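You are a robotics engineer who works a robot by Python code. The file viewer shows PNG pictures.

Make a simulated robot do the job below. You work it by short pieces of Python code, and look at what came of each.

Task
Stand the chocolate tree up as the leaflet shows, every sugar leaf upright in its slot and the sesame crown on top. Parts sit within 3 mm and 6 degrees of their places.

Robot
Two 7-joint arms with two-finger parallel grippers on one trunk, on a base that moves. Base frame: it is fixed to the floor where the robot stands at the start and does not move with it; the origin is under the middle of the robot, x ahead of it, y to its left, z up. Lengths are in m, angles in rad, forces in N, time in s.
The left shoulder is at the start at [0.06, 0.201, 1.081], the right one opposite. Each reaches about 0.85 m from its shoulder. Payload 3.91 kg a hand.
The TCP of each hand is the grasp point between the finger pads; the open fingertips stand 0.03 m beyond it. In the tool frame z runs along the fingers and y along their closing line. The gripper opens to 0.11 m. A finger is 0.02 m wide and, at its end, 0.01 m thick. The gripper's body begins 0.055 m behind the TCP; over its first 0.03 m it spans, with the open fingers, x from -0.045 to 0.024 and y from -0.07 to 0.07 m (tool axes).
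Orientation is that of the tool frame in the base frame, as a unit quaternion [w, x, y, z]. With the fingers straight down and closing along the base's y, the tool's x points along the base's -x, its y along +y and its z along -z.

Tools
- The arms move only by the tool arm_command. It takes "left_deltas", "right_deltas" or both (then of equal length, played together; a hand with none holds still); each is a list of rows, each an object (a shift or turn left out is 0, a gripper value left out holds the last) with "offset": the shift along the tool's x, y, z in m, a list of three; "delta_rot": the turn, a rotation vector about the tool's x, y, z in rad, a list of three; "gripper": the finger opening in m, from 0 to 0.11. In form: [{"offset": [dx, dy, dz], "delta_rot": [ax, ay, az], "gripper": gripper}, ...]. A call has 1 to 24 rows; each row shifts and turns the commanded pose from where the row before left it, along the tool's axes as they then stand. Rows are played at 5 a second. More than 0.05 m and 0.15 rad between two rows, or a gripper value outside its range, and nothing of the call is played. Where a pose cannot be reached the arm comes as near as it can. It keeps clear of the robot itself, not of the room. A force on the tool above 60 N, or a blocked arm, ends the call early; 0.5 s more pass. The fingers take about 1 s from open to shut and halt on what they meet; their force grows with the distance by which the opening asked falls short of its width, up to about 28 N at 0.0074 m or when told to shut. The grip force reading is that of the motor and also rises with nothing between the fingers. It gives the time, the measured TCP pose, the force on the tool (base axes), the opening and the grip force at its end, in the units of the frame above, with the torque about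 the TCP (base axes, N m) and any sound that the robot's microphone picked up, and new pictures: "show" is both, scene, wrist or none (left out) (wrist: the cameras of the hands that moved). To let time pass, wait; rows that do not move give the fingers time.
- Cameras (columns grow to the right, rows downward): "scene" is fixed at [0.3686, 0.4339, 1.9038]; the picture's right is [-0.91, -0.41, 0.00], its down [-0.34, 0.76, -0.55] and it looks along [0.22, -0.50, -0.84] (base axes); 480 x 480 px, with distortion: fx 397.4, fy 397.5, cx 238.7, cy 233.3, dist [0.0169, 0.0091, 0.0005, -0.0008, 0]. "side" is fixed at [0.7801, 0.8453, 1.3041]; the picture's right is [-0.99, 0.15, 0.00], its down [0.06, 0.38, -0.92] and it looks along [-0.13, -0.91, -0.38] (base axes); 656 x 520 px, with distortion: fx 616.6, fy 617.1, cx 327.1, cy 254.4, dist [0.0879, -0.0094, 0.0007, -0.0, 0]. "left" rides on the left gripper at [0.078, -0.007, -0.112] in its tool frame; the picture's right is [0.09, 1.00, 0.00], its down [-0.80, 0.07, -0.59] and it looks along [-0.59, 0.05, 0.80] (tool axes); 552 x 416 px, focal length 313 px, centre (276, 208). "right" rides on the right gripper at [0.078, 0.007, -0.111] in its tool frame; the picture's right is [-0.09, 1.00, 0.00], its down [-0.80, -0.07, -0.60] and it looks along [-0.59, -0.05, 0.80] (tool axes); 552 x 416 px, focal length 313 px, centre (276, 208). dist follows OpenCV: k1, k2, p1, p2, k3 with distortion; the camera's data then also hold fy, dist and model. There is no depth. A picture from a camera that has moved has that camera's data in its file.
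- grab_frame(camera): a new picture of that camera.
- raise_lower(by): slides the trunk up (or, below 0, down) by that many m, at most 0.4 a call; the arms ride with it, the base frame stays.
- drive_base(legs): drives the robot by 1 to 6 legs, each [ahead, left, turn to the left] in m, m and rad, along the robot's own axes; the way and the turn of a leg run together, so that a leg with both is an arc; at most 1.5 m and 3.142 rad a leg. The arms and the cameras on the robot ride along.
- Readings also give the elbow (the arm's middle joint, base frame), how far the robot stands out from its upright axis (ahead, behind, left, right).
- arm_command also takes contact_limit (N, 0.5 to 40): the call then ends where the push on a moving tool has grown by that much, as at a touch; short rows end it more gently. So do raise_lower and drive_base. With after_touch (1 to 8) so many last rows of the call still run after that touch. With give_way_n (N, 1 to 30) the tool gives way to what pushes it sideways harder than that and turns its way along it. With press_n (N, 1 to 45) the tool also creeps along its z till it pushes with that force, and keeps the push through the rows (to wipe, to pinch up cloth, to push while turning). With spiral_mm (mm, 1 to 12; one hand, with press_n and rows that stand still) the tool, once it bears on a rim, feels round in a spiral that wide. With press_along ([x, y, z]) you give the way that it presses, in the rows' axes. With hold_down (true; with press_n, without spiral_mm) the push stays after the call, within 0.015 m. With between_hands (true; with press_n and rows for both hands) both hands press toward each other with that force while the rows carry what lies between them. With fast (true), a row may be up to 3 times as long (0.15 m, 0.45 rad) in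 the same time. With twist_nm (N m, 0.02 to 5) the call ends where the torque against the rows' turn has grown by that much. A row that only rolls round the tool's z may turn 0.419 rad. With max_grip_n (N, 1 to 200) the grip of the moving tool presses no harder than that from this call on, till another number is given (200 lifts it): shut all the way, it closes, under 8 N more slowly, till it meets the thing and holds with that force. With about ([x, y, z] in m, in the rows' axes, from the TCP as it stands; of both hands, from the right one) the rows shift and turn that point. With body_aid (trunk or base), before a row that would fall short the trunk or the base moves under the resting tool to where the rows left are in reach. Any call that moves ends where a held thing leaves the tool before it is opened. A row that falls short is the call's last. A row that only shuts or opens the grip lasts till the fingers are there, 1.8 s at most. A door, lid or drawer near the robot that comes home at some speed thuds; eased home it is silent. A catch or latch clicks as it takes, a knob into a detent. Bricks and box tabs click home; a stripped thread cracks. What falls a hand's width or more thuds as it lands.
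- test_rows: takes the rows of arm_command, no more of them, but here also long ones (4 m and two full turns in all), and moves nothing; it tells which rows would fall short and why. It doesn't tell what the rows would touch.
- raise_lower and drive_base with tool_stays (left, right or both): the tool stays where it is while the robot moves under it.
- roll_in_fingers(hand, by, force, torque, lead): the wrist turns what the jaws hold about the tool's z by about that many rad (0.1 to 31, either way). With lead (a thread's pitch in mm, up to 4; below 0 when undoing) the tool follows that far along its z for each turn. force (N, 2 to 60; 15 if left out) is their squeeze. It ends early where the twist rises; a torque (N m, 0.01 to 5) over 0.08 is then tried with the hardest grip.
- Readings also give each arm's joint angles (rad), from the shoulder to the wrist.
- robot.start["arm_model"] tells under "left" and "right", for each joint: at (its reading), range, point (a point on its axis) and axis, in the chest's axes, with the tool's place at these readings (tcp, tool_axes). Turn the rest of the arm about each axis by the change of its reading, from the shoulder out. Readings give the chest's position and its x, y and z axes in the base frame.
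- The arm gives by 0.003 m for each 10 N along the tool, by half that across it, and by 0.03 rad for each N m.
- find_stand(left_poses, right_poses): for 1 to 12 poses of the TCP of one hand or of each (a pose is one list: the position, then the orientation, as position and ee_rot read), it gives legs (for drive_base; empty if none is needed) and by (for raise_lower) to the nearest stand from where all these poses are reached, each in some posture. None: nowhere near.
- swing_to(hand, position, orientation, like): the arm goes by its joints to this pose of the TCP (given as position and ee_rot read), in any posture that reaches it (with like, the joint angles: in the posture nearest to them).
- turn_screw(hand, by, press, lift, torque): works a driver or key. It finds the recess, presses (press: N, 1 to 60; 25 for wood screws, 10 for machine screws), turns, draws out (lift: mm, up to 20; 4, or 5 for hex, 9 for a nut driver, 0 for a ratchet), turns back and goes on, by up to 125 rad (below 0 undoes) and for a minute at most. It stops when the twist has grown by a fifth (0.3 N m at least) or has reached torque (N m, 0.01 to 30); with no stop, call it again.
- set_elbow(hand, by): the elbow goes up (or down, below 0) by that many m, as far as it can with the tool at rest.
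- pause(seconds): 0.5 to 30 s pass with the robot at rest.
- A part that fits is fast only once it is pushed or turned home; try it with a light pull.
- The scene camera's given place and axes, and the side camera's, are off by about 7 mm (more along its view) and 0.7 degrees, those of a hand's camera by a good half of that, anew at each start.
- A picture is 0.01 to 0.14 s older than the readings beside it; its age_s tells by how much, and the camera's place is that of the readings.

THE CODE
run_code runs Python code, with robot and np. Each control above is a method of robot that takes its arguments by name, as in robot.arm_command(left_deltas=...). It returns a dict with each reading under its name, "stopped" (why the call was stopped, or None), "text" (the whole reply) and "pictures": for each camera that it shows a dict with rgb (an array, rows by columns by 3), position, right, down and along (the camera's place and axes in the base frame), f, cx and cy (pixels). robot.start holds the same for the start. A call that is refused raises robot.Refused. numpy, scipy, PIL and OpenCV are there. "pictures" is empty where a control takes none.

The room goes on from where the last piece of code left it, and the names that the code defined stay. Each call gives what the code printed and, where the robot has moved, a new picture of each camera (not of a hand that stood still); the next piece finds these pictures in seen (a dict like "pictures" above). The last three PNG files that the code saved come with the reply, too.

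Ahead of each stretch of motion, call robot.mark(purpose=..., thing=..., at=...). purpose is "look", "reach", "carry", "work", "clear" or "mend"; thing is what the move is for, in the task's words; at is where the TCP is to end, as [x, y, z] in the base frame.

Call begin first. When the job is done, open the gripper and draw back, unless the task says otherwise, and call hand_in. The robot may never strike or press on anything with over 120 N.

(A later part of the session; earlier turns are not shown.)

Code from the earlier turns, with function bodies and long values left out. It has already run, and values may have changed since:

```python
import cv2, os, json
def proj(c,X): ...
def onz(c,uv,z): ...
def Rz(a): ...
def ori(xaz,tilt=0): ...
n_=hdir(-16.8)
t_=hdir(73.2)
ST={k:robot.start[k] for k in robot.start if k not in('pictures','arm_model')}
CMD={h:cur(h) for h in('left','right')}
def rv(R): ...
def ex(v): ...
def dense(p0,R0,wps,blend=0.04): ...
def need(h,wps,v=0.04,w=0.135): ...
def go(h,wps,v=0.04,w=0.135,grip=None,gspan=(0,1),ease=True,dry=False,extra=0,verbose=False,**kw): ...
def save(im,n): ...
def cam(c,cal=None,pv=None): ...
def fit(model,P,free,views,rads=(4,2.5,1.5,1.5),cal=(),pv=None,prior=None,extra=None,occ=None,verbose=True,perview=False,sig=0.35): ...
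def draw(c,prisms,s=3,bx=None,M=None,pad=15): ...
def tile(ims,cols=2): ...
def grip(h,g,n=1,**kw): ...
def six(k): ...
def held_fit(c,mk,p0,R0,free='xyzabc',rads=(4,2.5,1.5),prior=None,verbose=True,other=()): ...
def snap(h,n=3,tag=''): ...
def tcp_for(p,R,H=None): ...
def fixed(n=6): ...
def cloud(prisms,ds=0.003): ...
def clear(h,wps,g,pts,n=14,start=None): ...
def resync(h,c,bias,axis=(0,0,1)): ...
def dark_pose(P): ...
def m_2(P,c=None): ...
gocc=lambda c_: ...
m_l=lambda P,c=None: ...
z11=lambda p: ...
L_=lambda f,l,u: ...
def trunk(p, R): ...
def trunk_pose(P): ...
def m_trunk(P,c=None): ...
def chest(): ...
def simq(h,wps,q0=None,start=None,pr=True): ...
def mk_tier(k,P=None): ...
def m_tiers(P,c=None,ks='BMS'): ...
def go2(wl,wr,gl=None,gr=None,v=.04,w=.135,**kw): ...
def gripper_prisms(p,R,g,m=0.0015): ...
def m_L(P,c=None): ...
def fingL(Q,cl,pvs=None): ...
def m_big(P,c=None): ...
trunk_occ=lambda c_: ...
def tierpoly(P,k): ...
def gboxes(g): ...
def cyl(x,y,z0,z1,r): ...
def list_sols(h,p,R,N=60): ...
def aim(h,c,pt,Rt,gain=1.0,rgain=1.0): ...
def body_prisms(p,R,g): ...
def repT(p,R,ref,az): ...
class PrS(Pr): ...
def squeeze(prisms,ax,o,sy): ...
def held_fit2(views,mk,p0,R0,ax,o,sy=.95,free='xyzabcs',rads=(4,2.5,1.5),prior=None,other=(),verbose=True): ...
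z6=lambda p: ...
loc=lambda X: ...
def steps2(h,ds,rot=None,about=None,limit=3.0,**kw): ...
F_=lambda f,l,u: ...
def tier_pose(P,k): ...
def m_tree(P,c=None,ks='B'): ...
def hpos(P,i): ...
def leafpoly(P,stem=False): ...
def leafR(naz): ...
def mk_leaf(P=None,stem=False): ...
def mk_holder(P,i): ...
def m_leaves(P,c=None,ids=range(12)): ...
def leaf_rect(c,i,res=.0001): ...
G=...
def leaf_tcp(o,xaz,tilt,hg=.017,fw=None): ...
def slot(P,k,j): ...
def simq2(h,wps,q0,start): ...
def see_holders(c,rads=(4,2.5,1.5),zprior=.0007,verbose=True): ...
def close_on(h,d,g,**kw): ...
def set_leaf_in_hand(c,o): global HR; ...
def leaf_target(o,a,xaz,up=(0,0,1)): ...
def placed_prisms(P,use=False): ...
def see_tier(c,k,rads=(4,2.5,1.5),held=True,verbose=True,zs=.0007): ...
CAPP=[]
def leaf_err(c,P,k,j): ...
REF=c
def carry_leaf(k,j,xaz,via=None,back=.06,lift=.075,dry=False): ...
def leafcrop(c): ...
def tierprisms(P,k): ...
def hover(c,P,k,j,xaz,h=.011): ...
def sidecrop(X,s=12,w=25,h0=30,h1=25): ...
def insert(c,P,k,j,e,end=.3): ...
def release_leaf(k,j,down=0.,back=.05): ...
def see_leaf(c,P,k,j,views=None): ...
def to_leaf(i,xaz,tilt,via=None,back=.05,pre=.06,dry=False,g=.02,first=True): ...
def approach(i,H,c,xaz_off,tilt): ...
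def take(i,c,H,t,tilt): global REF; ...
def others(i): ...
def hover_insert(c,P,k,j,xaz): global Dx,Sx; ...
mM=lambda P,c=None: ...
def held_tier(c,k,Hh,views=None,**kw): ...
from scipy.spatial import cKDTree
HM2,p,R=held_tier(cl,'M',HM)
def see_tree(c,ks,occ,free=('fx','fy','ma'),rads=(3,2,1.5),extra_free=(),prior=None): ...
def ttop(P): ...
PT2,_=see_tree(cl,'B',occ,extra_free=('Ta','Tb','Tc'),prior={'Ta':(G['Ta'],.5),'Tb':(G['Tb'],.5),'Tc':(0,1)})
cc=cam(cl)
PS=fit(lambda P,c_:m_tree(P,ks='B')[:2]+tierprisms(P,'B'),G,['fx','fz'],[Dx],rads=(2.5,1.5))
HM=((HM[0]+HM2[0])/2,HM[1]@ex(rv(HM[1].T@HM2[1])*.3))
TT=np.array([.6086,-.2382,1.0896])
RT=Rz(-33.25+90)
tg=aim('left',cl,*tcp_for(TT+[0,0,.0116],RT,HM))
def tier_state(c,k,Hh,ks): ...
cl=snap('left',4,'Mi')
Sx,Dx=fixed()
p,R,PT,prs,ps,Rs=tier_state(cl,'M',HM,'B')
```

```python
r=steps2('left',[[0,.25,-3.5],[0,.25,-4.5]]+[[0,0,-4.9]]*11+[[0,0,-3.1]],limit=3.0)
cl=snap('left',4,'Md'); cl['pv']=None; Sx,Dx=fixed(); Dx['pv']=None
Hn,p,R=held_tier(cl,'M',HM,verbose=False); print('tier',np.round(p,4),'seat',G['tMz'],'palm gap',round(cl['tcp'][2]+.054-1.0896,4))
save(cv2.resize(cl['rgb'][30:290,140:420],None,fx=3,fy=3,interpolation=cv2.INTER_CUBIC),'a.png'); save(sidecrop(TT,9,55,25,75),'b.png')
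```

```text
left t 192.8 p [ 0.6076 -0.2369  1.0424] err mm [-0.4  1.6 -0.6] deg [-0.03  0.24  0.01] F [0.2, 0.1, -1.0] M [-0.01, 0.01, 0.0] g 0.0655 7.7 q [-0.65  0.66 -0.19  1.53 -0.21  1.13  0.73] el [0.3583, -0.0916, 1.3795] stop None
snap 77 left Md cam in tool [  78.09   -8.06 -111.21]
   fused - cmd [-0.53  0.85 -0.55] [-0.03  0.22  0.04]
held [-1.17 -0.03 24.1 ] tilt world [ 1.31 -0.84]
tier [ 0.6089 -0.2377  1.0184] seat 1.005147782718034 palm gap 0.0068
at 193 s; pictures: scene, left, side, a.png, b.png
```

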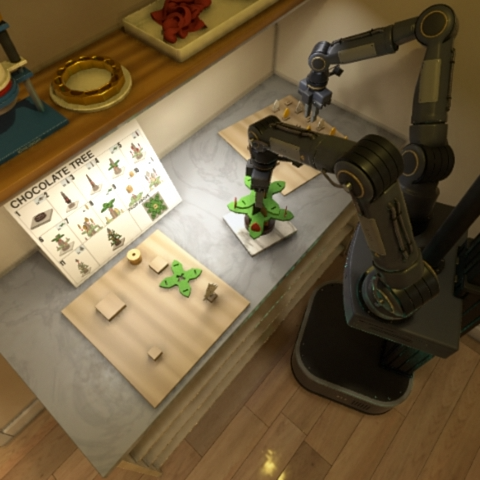

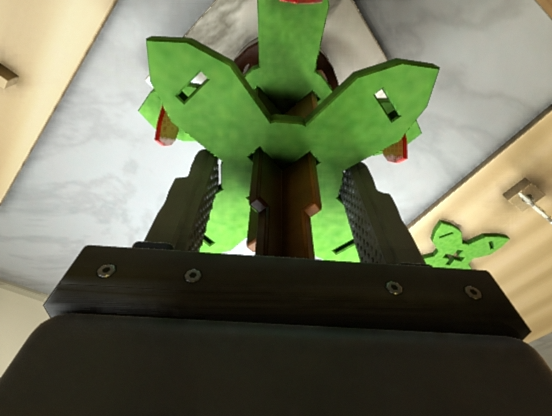

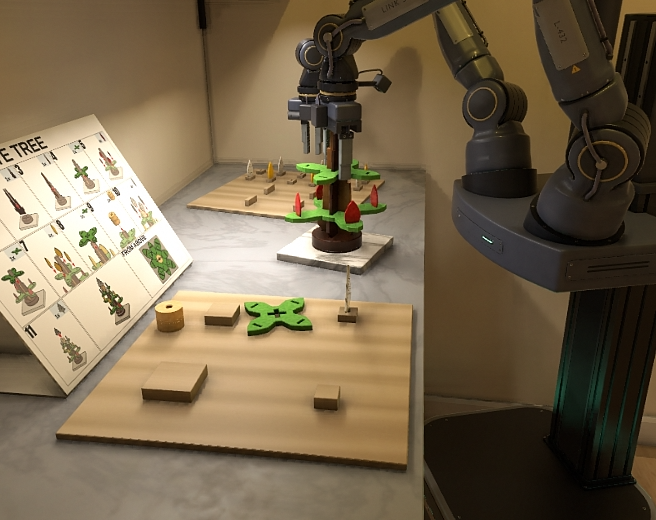

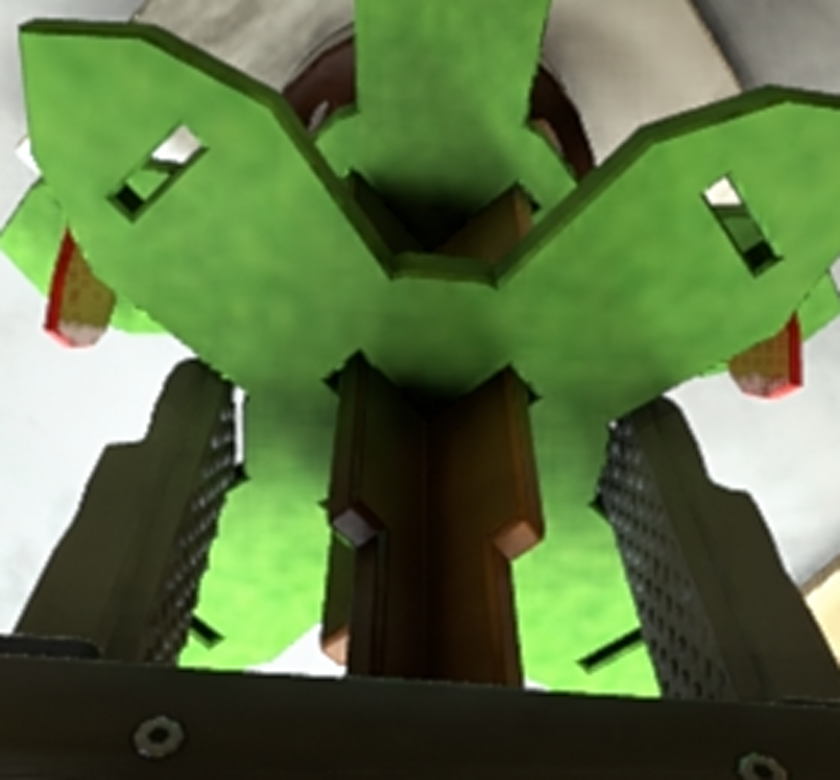

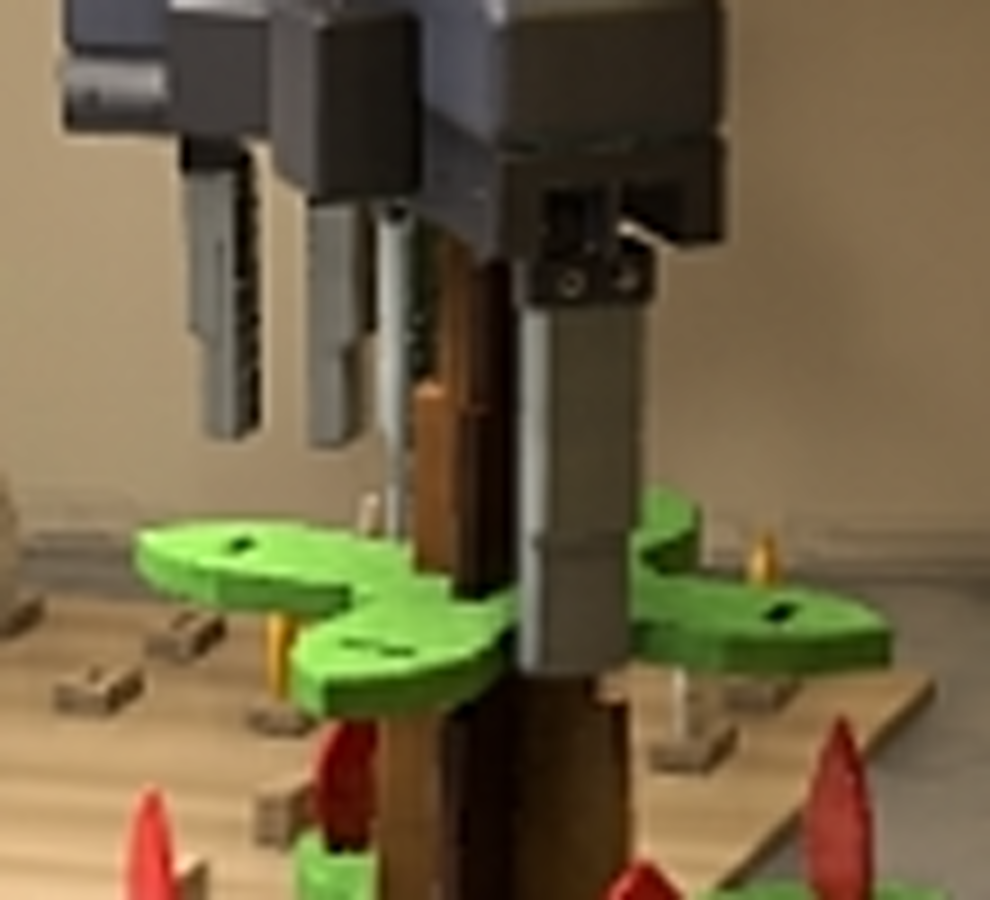

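```python
bias=cl['tcp']-cl['cmd'][0]
r=steps2('left',[[0,0,-2.5],[0,0,-2.3]]+[[0,0,-1.1]]*8,limit=2.0)
cl=snap('left',4,'Md2'); cl['pv']=None; Sx,Dx=fixed(); Dx['pv']=None
if r['stopped']: resync('left',cl,bias)
Hn,p,R=held_tier(cl,'M',HM,verbose=False); print('tier',np.round(p,4),'seat',G['tMz'],'palm gap',round(cl['tcp'][2]+.054-1.0896,4))
save(sidecrop(TT,9,55,25,75),'b.png')
```

```text
left t 194.4 p [ 0.6071 -0.2383  1.0369] err mm [-0.9  0.2  7.5] deg [-0.03  0.24  0.01] F [0.6, -0.1, -0.9] M [-0.02, -0.02, -0.02] g 0.0655 7.5 q [-0.64  0.66 -0.19  1.53 -0.21  1.11  0.73] el [0.3612, -0.0911, 1.3761] stop stopped in row 5 (left hand): the force on the tool changed by as much as was asked; the commanded pose now lies on the row's line, as far along as the tool got
stopped in row 5 (left hand): the force on the tool changed by as much as was asked; the commanded pose now lies on the row's line, as far along as the tool got
snap 78 left Md2 cam in tool [  75.22   -7.02 -112.11]
   fused - cmd [0.22 0.21 7.96] [-0.03  0.25 -0.01]
held [-1.16 -0.04 23.99] tilt world [ 1.32 -0.83]
tier [ 0.6096 -0.2383  1.0134] seat 1.005147782718034 palm gap 0.0018
at 194 s; pictures: scene, left, side, b.png
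```

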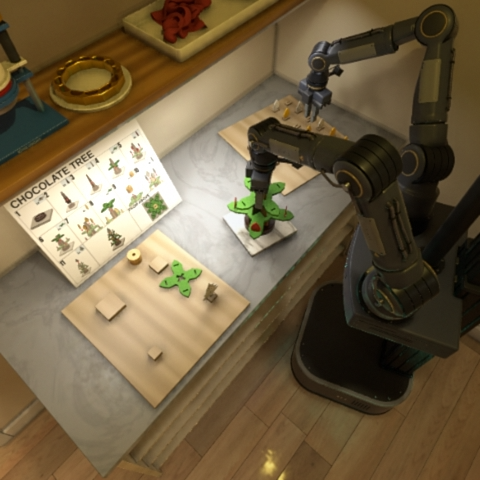

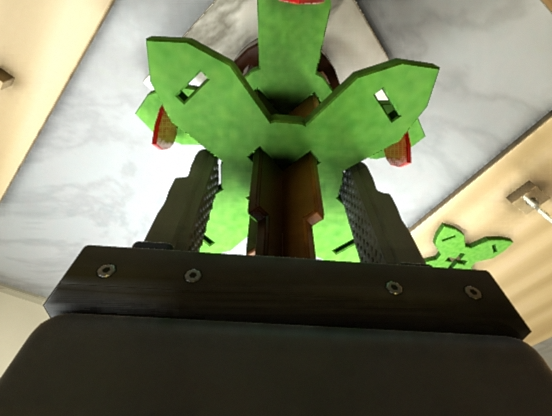

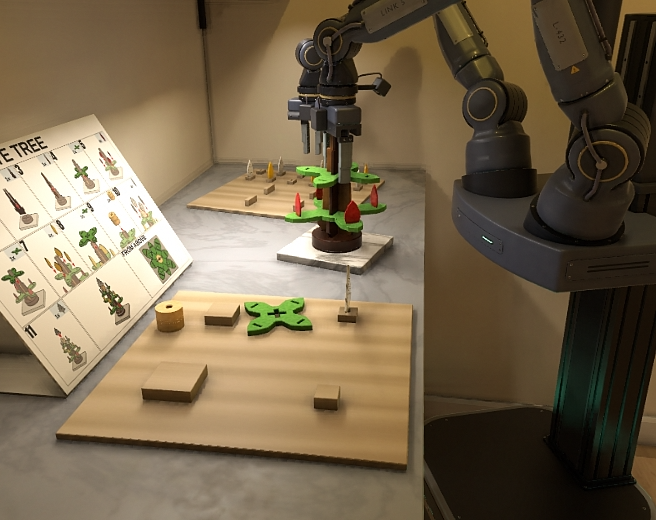

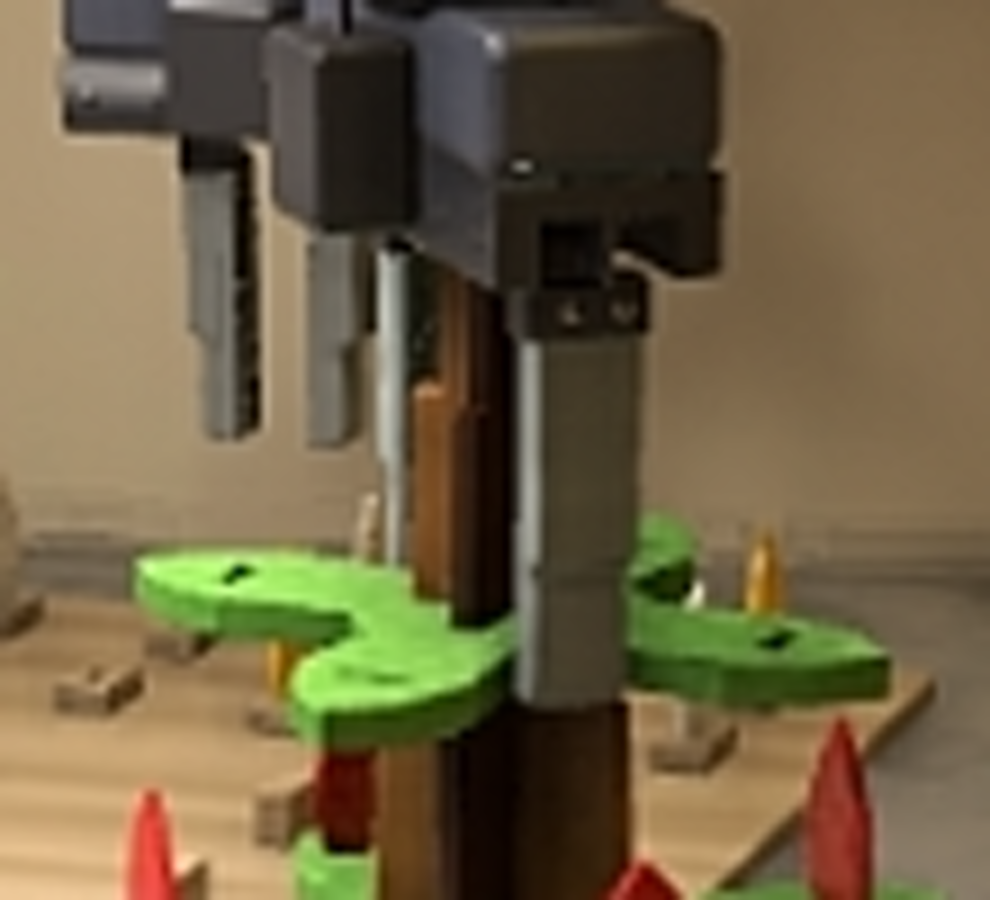

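```python
robot.mark(purpose='clear',thing='middle tier',at=(CMD['left'][0]+[0,0,.11]).tolist())
r=grip('left',.071,2)
cl=snap('left',4,'Mo'); cl['pv']=None; Sx,Dx=fixed(); Dx['pv']=None
occ=m_trunk(G)[:2]
for o_ in occ: o_.use=False
PM=fit(lambda P,c_:tierprisms(P,'M'),G,six('tM'),[cl],rads=(5,3,2,1.5),occ=lambda c_:occ)
PMs=fit(lambda P,c_:tierprisms(P,'M'),G,['tMz','tMa','tMb'],[Dx],rads=(3,2,1.5),occ=lambda c_:occ+gripper_prisms(cl['tcp'],cl['R'],.071))
save(draw(cl,tierprisms(PM,'M')+occ,3,bx=(140,10,440,270)),'a.png'); save(sidecrop(TT,9,55,5,105),'b.png')
```

```text
left t 195.4 p [ 0.6071 -0.2382  1.0369] err mm [-0.9  0.3 -1. ] deg [0.09 0.25 0.01] F [0.2, -1.3, 0.2] M [-0.01, 0.03, -0.02] g 0.0705 0.1 q [-0.64  0.67 -0.19  1.53 -0.21  1.11  0.73] el [0.3612, -0.0911, 1.3761] stop None
snap 79 left Mo cam in tool [  75.12   -6.91 -112.13]
   fused - cmd [ 0.23  0.29 -0.57] [ 0.05  0.28 -0.01]
tMx=0.0002(0.0001) tMy=0.0000(0.0001) tMz=1.0060(0.0001) tMa=-0.1722(0.1253) tMb=0.3953(0.1365) tMc=-0.0497(0.0547)
  view 79 391 med 0.22 
tMz=1.0067(0.0002) tMa=-0.5252(0.4140) tMb=-0.0667(0.2645)
  view side 76 med 0.22
at 195 s; pictures: scene, left, side, a.png, b.png
```

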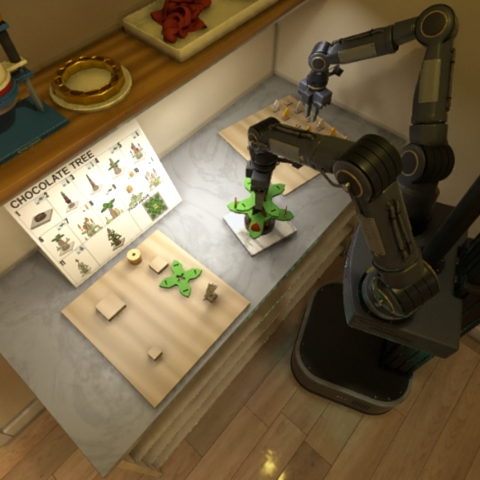

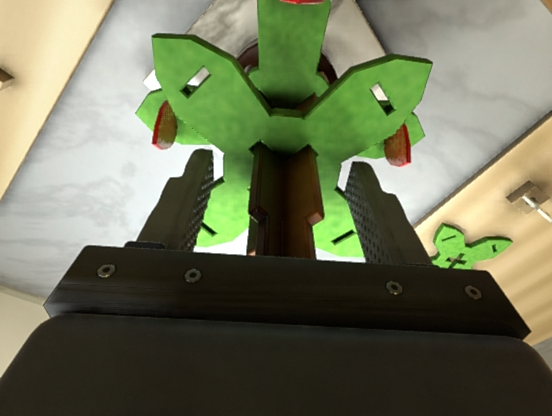

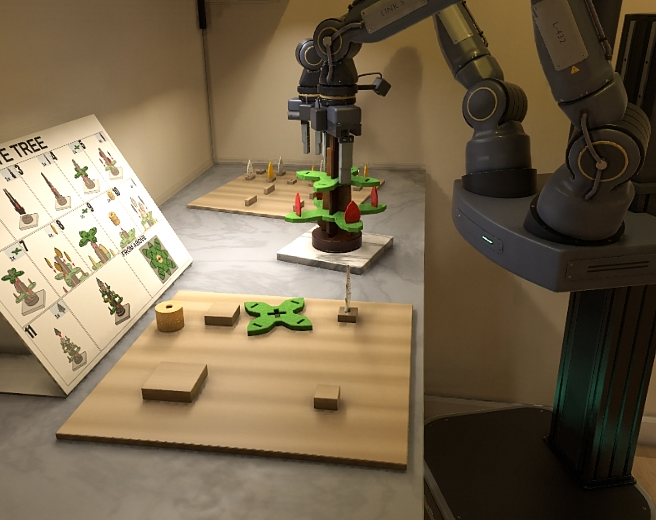

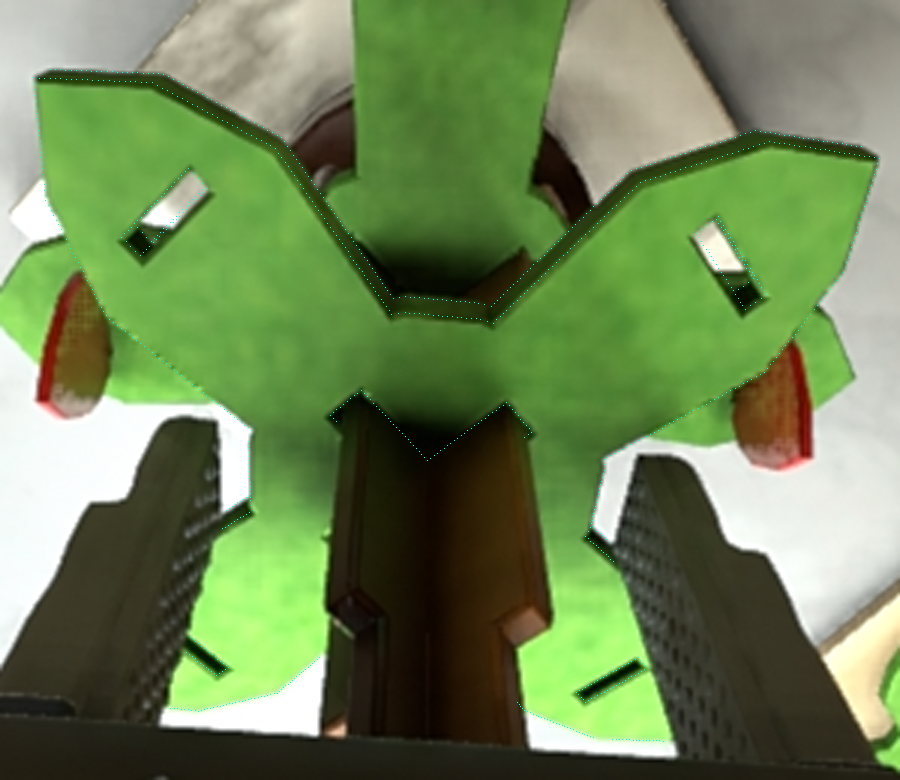

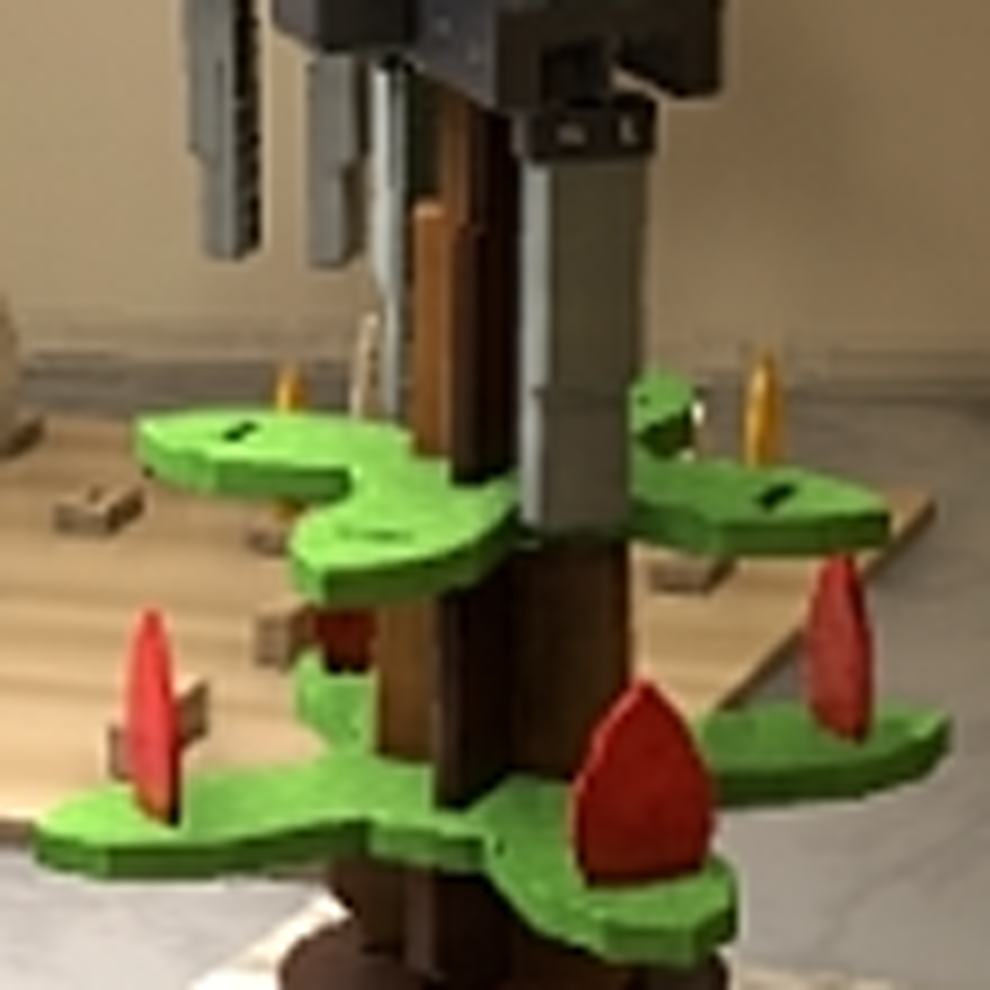

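```python
for s_ in 'xyzabc': G['tM'+s_]=PM['tM'+s_]
G['tMa']=-.1; G['tMb']=.15; KS='BM'
c=snap('right',4,'h3pre'); H=see_holders(c)
wr=[aim('right',c,*leaf_tcp(hpos(H,3),H['ba']+270,0))]
p0,R0=CMD['left']
wl=[(p0+[0,0,.105],R0,.03),(np.array([.585,-.10,1.14]),ori(187,0),.08),(np.array([.55,.065,1.08]),ori(181.7,0))]
obs=cloud(m_tree(G,ks=KS)+placed_prisms(G)); clear('left',wl,.07,obs); clear('right',wr,.02,others(3),n=5)
pt=wr[0][0]; robot.mark(purpose='reach',thing='yellow sugar leaf',at=pt.tolist())
go2(wl,wr)
c=snap('right',4,'h3at'); H=see_holders(c,rads=(3,2,1.5)); t=c['R'].T@(hpos(H,3)+[0,0,.017]-c['tcp']); print('leaf mid in tool mm',np.round(t*1e3,2))
cl=snap('left',4,'wait2'); Sx,Dx=fixed()
save(draw(c,m_leaves(H),3,bx=(150,60,400,260)),'a.png')
```

```text
snap 80 right h3pre cam in tool [  78.08    5.61 -111.13]
   fused - cmd [ 1.96  0.21 -0.16] [-0.08 -0.04  0.28]
dux=0.0013(0.0000) duy=0.0006(0.0000) dz=0.0005(0.0001) dan=0.0064(0.0196)
  view 80 731 med 0.28 
clear mm [  2  20  23  23  23  23  38  65  92 119 131 144 160 181] worst box 7
clear mm [59 52 42 30 18] worst box 10
12 every row is in reach
left t 198.3 p [0.5496 0.0631 1.0789] err mm [-0.4 -1.9 -1.1] deg [-0.35  0.11  0.02] F [0.9, -0.7, 0.1] M [-0.03, 0.02, 0.0] g 0.0705 0.0 q [-0.18  0.22 -0.36  1.7  -0.28  1.2  -0.09] el [0.2588, 0.029, 1.3984] stop None
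right t 198.3 p [ 0.6016 -0.6765  0.9217] err mm [ 3.2  0.1 -0.1] deg [-0.04  0.11  0.01] F [0.4, 0.1, -0.1] M [0.02, 0.0, -0.03] g 0.0203 0.1 q [ 0.9   0.56  0.58  1.69 -0.78  0.97 -0.97] el [0.344, -0.6995, 1.3059] stop None
snap 81 right h3at cam in tool [  77.26    8.49 -111.12]
   fused - cmd [ 2.76  0.85 -0.17] [-0.05  0.06  0.04]
dux=0.0010(0.0000) duy=0.0008(0.0000) dz=0.0003(0.0000) dan=0.0143(0.0163)
  view 81 869 med 0.28 
leaf mid in tool mm [ 0.79  0.56 30.19]
snap 82 left wait2 cam in tool [  77.82   -5.83 -110.1 ]
   fused - cmd [-0.43 -1.38 -1.55] [-0.34  0.04  0.11]
at 198 s; pictures: scene, right, left, side, a.png
```

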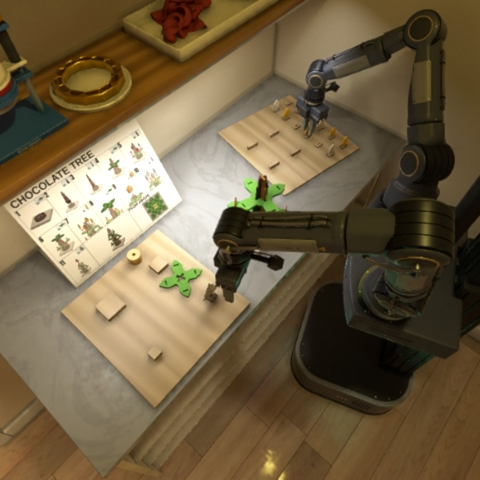

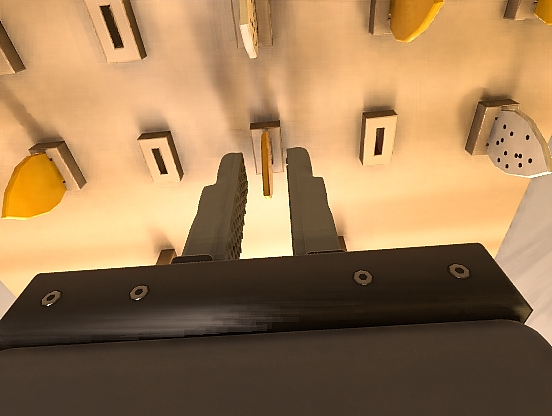

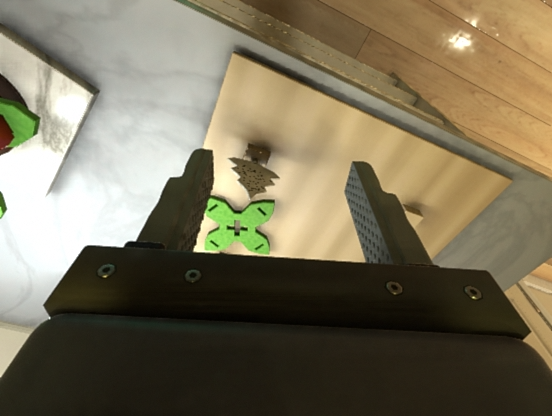

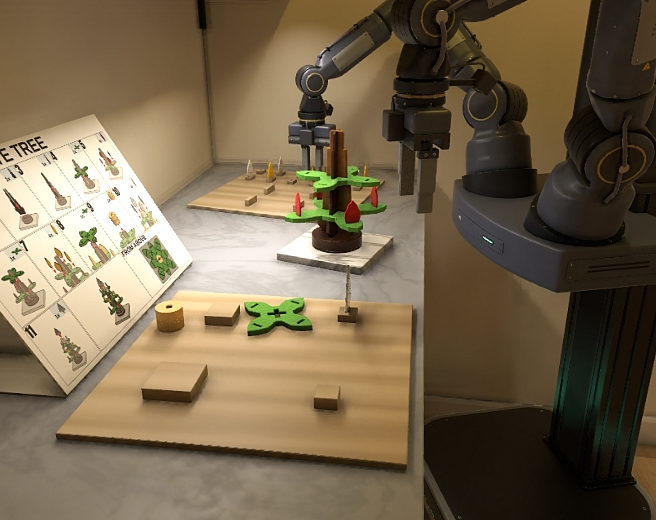

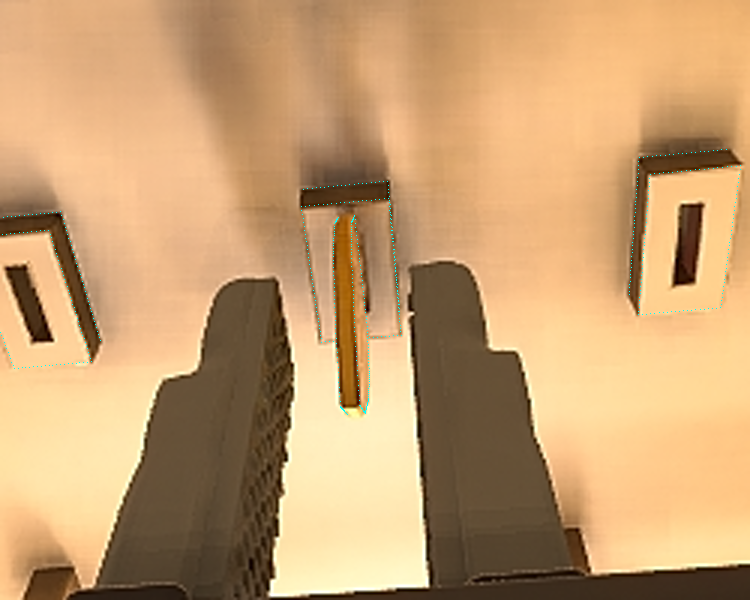

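```python
c,H=take(3,c,H,t,0)
_B=gboxes(.02); COR=np.array([[b[a],b[2+bb],b[4+cc]] for b in _B for a in (0,1) for bb in (0,1) for cc in (0,1)])
def room(h,w):
    W=np.concatenate([p+COR@R.T for p,R,_ in dense(*CMD[h],w)[::3]])
    sh=np.hypot(np.maximum(.875-W@n_,0),np.maximum(1.30-W[:,2],0)).min()
    print('room: wall',round((W@t_).min()+.70,3),'shelf',round(sh,3))
def carry_leaf(k,j,xaz,via=None,lift=.065,up=.03,off=(0,0,0),dry=False):
    o,a=slot(G,k,j); pl=leaf_target(o+[0,0,.011],a,xaz); p0,R0=CMD['right']
    ap=(pl[0]+[0,0,up]+np.array(off),pl[1])
    w=[(p0+[0,0,lift],R0,lift-.02)]+(via or [])+[ap]
    obs=cloud(m_tree(G,ks=KS)+placed_prisms(G)+m_leaves(G)+CAPP)
    clear('right',w+[pl],.003,obs); room('right',w); q,s=simq2('right',w+[pl],ST['right_joint angles'],CMD['right']); print(s,need('right',w))
    D=dense(p0,R0,w)[30::3]; T=cKDTree(obs)
    print('leaf clearance',np.round([T.query([p+R@(HR[0]+HR[1]@[x,y,0]) for x,y in((0,-.007),(.014,.01),(-.014,.01))])[0].min()*1e3 for p,R,_ in D][::3]).astype(int))
    if dry: go('right',w,dry=True); return
    robot.mark(purpose='carry',thing={'B':'red','M':'yellow','S':'white'}[k]+' sugar leaf',at=(pl[0]-[0,0,.011]).tolist())
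    go('right',w); return snap('right',4,f'{k}{j}a')
via=[(np.array([.63,-.42,1.16]),ori(290,0),.1),(np.array([.642,-.21,1.17]),ori(326.7,0),.04)]
carry_leaf('M',1,326.7,via,up=.045,dry=True)
save(leafcrop(c),'a.png')
```

```text
right t 199.6 p [ 0.6015 -0.6768  0.9218] err mm [4.  0.2 0.1] deg [0.1  0.33 0.11] F [-1.0, -0.2, 1.2] M [0.03, 0.02, -0.02] g 0.0024 15.8 q [ 0.89  0.57  0.58  1.68 -0.77  0.98 -0.98] el [0.3434, -0.7006, 1.3038] stop None
mean F [0.15, -0.04, 0.11]
snap 83 right h3g cam in tool [  77.63    8.43 -111.01]
   fused - cmd [3.37 0.77 0.01] [0.08 0.33 0.12]
dux=0.0008(0.0000) duy=0.0006(0.0000) dz=0.0001(0.0000) dan=0.0962(0.0166)
  view 83 798 med 0.28 
leaf mid in tool mm [ 0.45  0.52 30.31]
held [ 0.44  0.05 47.31]
clear mm [ 17  59 106 135 165 191 171 147 104  67  50  42  33  25] worst box 10
room: wall 0.115 shelf 0.061
end [-0.19  1.04  0.89  1.15 -0.95  1.58 -1.45] margin 0.22 elbow t -0.57..-0.30 z 1.27 err 0.0003 18
leaf clearance [ 26  35  45  53  76 112 151 184 190 169 149 130 104  79  56  37  34  35  36  37  39  41  40  41]
18 rows
every row is in reach
at 200 s; pictures: scene, right, side, a.png
```

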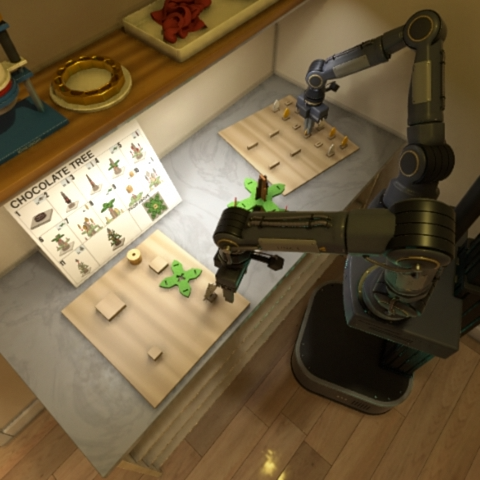

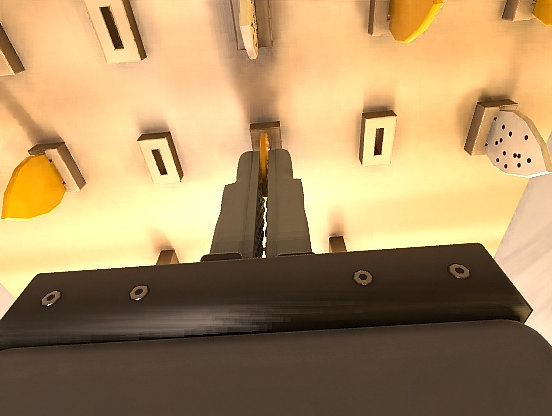

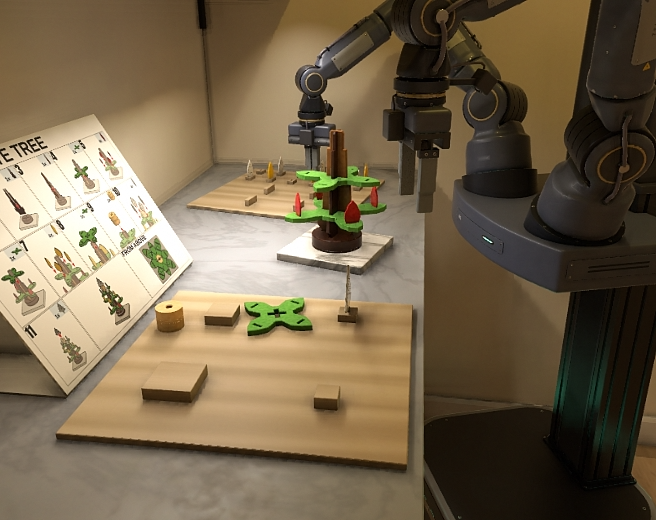

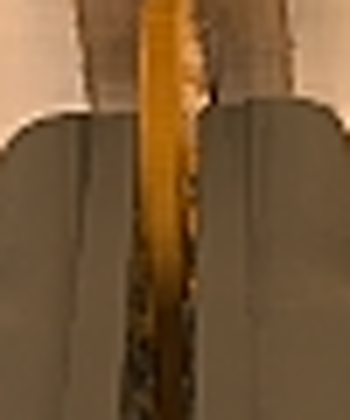

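```python
def leafcrop(c): return cv2.resize(c['rgb'][115:205,240:290],None,fx=6,fy=6,interpolation=cv2.INTER_CUBIC)
def look_tier(c,k):
    P=see_tier(c,k)
    save(tile([leafcrop(REF),leafcrop(c)]),'a.png')
    occ=m_trunk(G)[:2]+placed_prisms(G)+CAPP
    for o_ in occ: o_.use=False
    save(draw(c,tierprisms(P,k)+occ,800),'b.png'); return P
c=carry_leaf('M',1,326.7,via,up=.045); P=look_tier(c,'M')
```

```text
clear mm [ 17  59 106 135 165 191 171 147 104  67  50  42  33  25] worst box 10
room: wall 0.115 shelf 0.061
end [-0.19  1.04  0.89  1.15 -0.95  1.58 -1.45] margin 0.22 elbow t -0.57..-0.30 z 1.27 err 0.0003 18
leaf clearance [ 26  35  45  53  76 112 151 184 190 169 149 130 104  79  56  37  34  35  36  37  39  41  40  41]
right t 204.4 p [ 0.6435 -0.187   1.1079] err mm [ 1.6  0.3 -1.8] deg [-0.29 -0.23  0.32] F [-0.5, -0.5, 1.1] M [0.05, -0.02, 0.0] g 0.0024 16.0 q [-0.24  1.    0.91  1.06 -0.93  1.68 -1.49] el [0.4937, -0.4615, 1.2792] stop None
snap 84 right M1a cam in tool [  77.92    6.31 -111.45]
   fused - cmd [ 1.7   0.64 -1.73] [-0.27 -0.25  0.31]
tMx=0.0002(0.0001) tMy=-0.0002(0.0001) tMz=1.0048(0.0003) tMa=-0.3636(0.1721) tMb=0.0928(0.1701) tMc=-0.0144(0.0716)
  view 84 347 med 0.27
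at 204 s; pictures: scene, right, side, a.png, b.png
```

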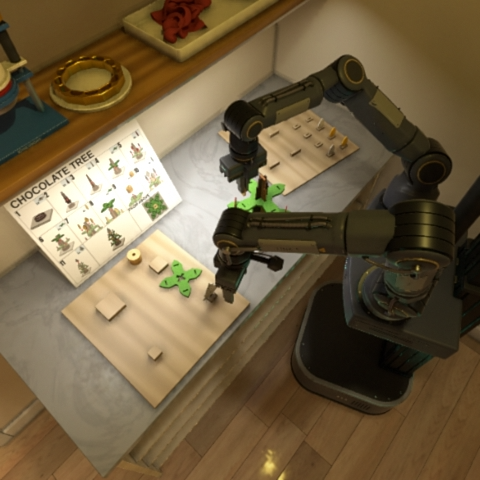

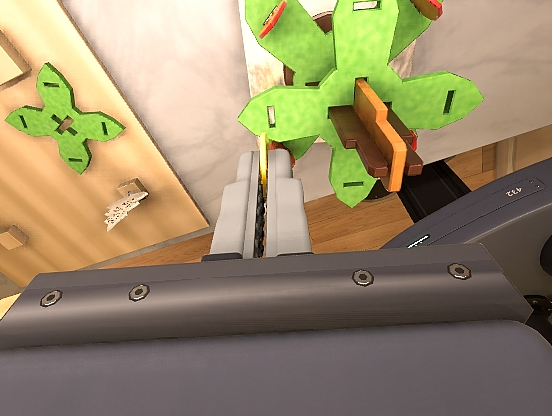

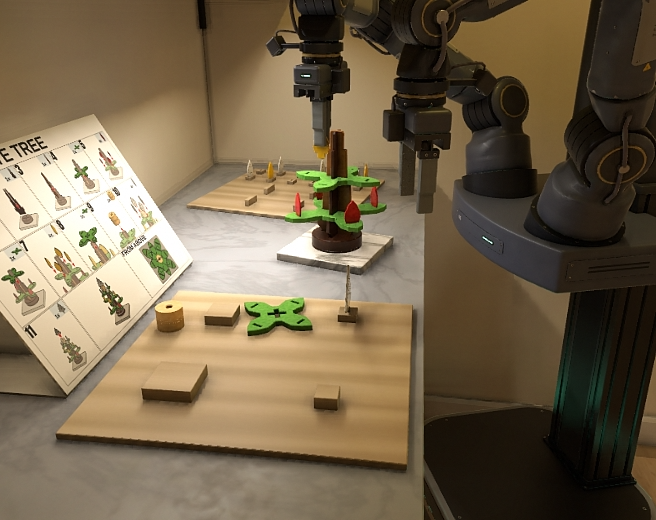

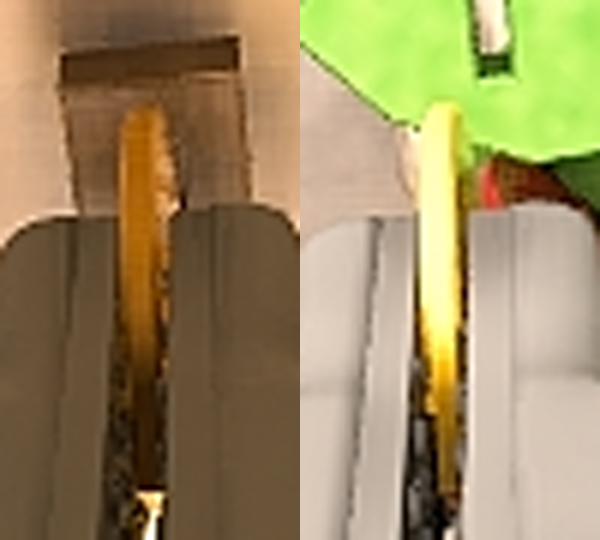

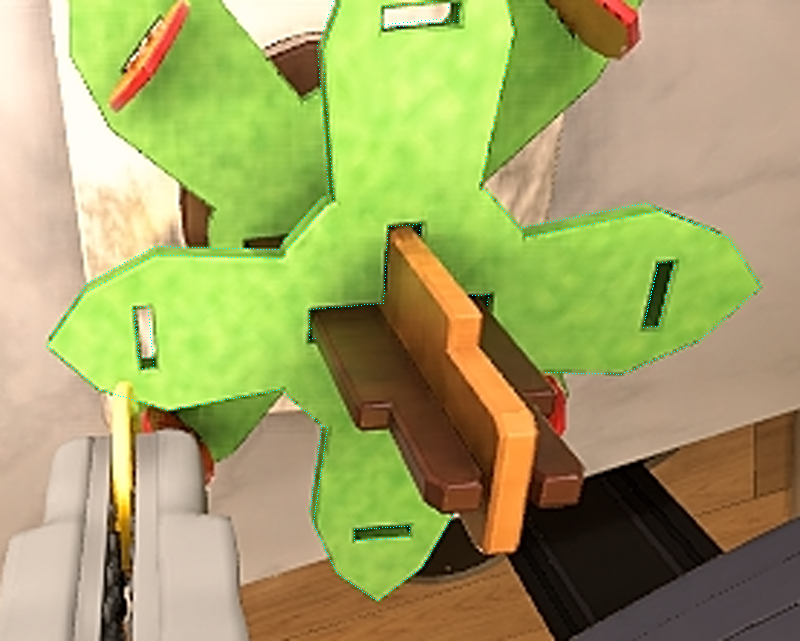

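```python
G['tMz']=1.0053
c,P,e=hover_insert(c,P,'M',1,326.7)
```

```text
clear mm [26 24 20 18 15] worst box 9
right t 205.6 p [ 0.6398 -0.1857  1.0654] err mm [-0.3  2.4  0.4] deg [-0.1  -0.14 -0.02] F [0.5, 0.0, 0.0] M [0.04, -0.01, 0.0] g 0.0024 15.7 q [-0.19  1.03  0.89  1.16 -0.94  1.57 -1.44] el [0.4991, -0.4704, 1.2676] stop None
snap 85 right M1h cam in tool [  79.62    6.79 -110.01]
   fused - cmd [ 0.21  1.89 -0.19] [-0.13 -0.1   0.03]
tMx=-0.0014(0.0001) tMy=-0.0008(0.0001) tMz=1.0054(0.0002) tMa=-0.2959(0.1347) tMb=0.2349(0.1275) tMc=-0.0309(0.0500)
  view 85 406 med 0.26 
leaf - slot: radial,tangential,up mm [ 0.95  0.58 11.92] yaw -0.26 lean [-0.04 -0.2 ]
right t 207.9 p [ 0.6403 -0.1874  1.0532] err mm [ 0.2  1.8 -0.2] deg [-0.1  -0.14  0.13] F [-0.6, 0.6, 0.3] M [-0.02, 0.03, 0.0] g 0.0024 15.9 q [-0.18  1.03  0.88  1.19 -0.95  1.55 -1.44] el [0.5045, -0.4718, 1.264] stop None
snap 86 right M1i cam in tool [  78.      6.73 -110.1 ]
   fused - cmd [ 0.27  1.93 -0.76] [-0.08 -0.17  0.12]
tMx=-0.0013(0.0001) tMy=-0.0004(0.0001) tMz=1.0046(0.0002) tMa=-0.1573(0.1138) tMb=0.1503(0.1204) tMc=0.4735(0.0445)
  view 86 449 med 0.24 
leaf - slot: radial,tangential,up mm [-0.27 -0.58  0.42] yaw -0.68 lean [-0.12 -0.17]
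at 208 s; pictures: scene, right, side, a.png
```

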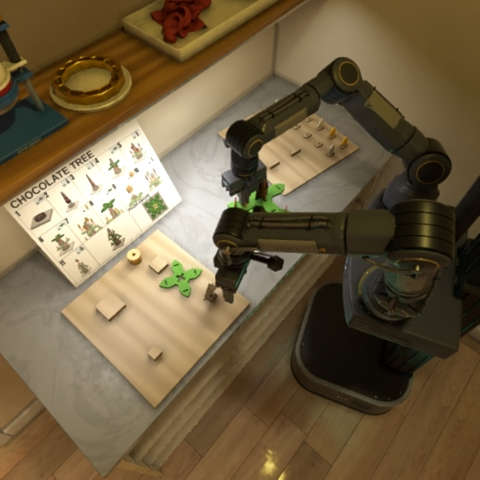

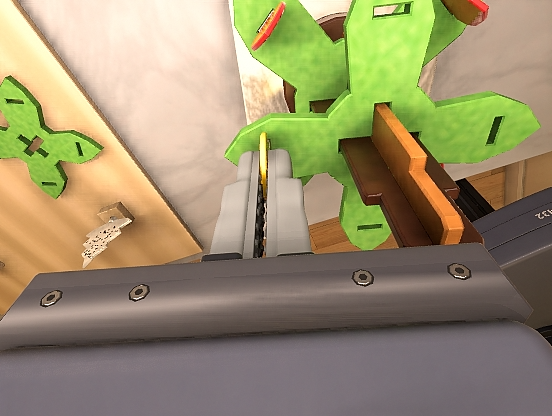

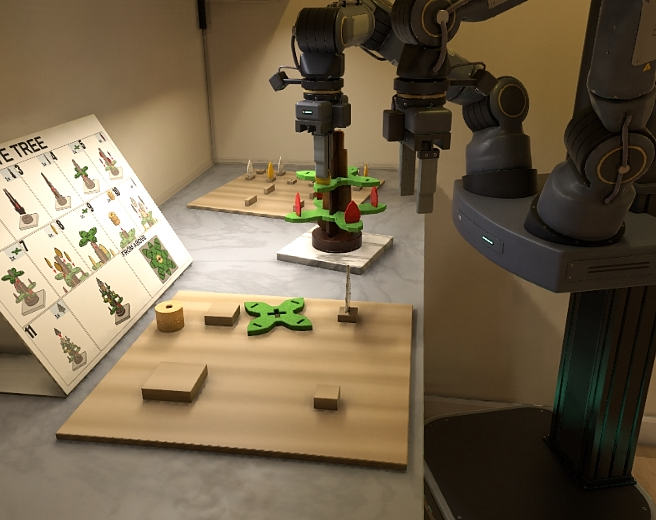

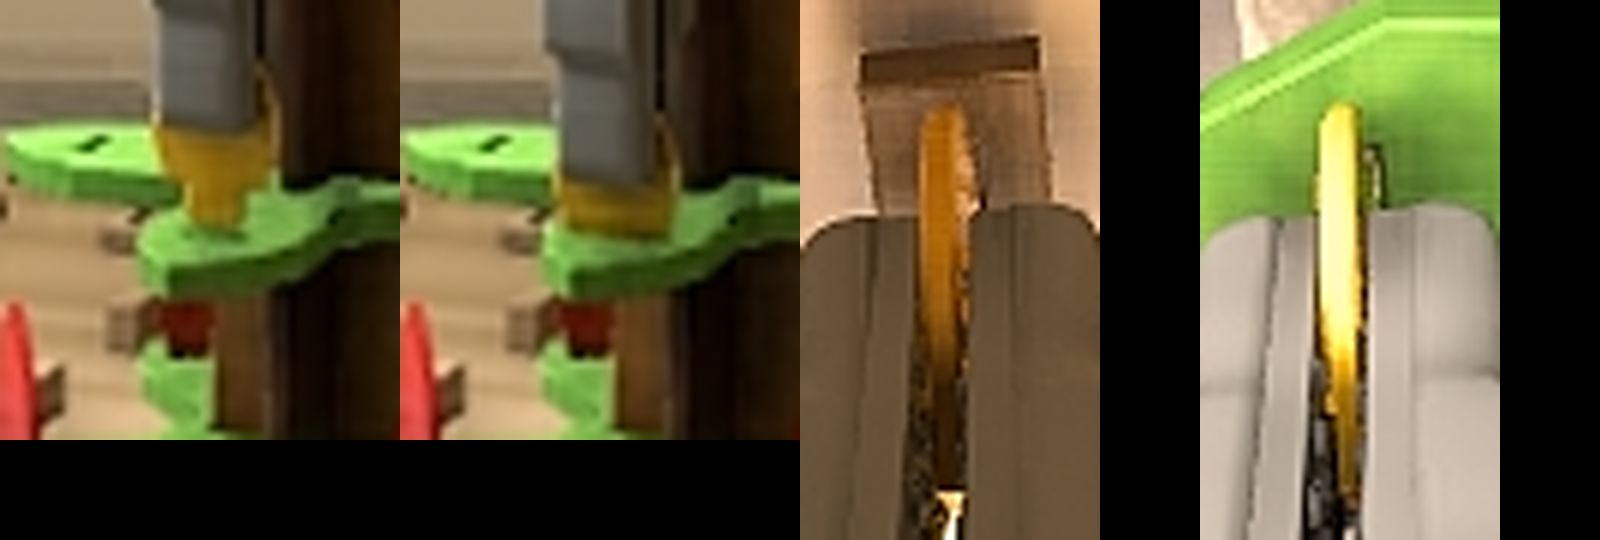

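```python
def let_go(k,j,down=0,up=.09):
    robot.mark(purpose='clear',thing={'B':'red','M':'yellow','S':'white'}[k]+' sugar leaf',at=(CMD['right'][0]+[0,0,up]).tolist())
    c,P=release_leaf(k,j,down); see_leaf(c,P,k,j); return c,P
def plan_to_leaf(i,via,back,pre=.055):
    w,pt=to_leaf(i,G['ba']+270,0,via=via,back=back,pre=pre); room('right',w); go('right',w,dry=True); return w,pt
c,P=let_go('M',1)
w,pt=plan_to_leaf(1,[(np.array([.65,-.33,1.15]),ori(305,0),.08),(np.array([.655,-.62,1.03]),ori(258,0),.08)],.095)
```

```text
right t 208.7 p [ 0.6404 -0.188   1.0527] err mm [ 0.3  1.2 -0.7] deg [-0.07 -0.03  0.13] F [-0.7, -0.4, -0.9] M [0.02, -0.02, 0.01] g 0.0143 0.0 q [-0.18  1.03  0.88  1.19 -0.95  1.55 -1.43] el [0.5009, -0.469, 1.2663] stop None
snap 87 right M1o cam in tool [  76.64    5.99 -112.04]
   fused - cmd [-0.05  2.02 -0.24] [-0.04 -0.03  0.12]
tMx=-0.0010(0.0001) tMy=-0.0000(0.0001) tMz=1.0050(0.0002) tMa=-0.0215(0.1203) tMb=0.1254(0.1304) tMc=0.4700(0.0483)
  view 87 417 med 0.28 
hx=0.0004(0.0005) hz=-0.0004(0.0001) ha=-0.4707(0.2736) hc=0.0405(0.8475)
  view 87 63 med 0.19 
leaf lean radial,tangential deg [-0.47 -0.04] offset [-0.39  0.36  0.  ]
clear mm [  6  21  26  35  63 101 129 152 182 174 140  94  53  31] worst box 10
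end [ 0.79  0.86  0.59  1.12 -0.81  1.22 -1.15] margin 0.27 elbow t -0.56..-0.30 z 1.23 err 0.0002 19 [ 0.79  0.86  0.59  1.12 -0.81  1.22 -1.15]
room: wall 0.092 shelf 0.009
19 rows
every row is in reach
at 209 s; pictures: scene, right, side
```

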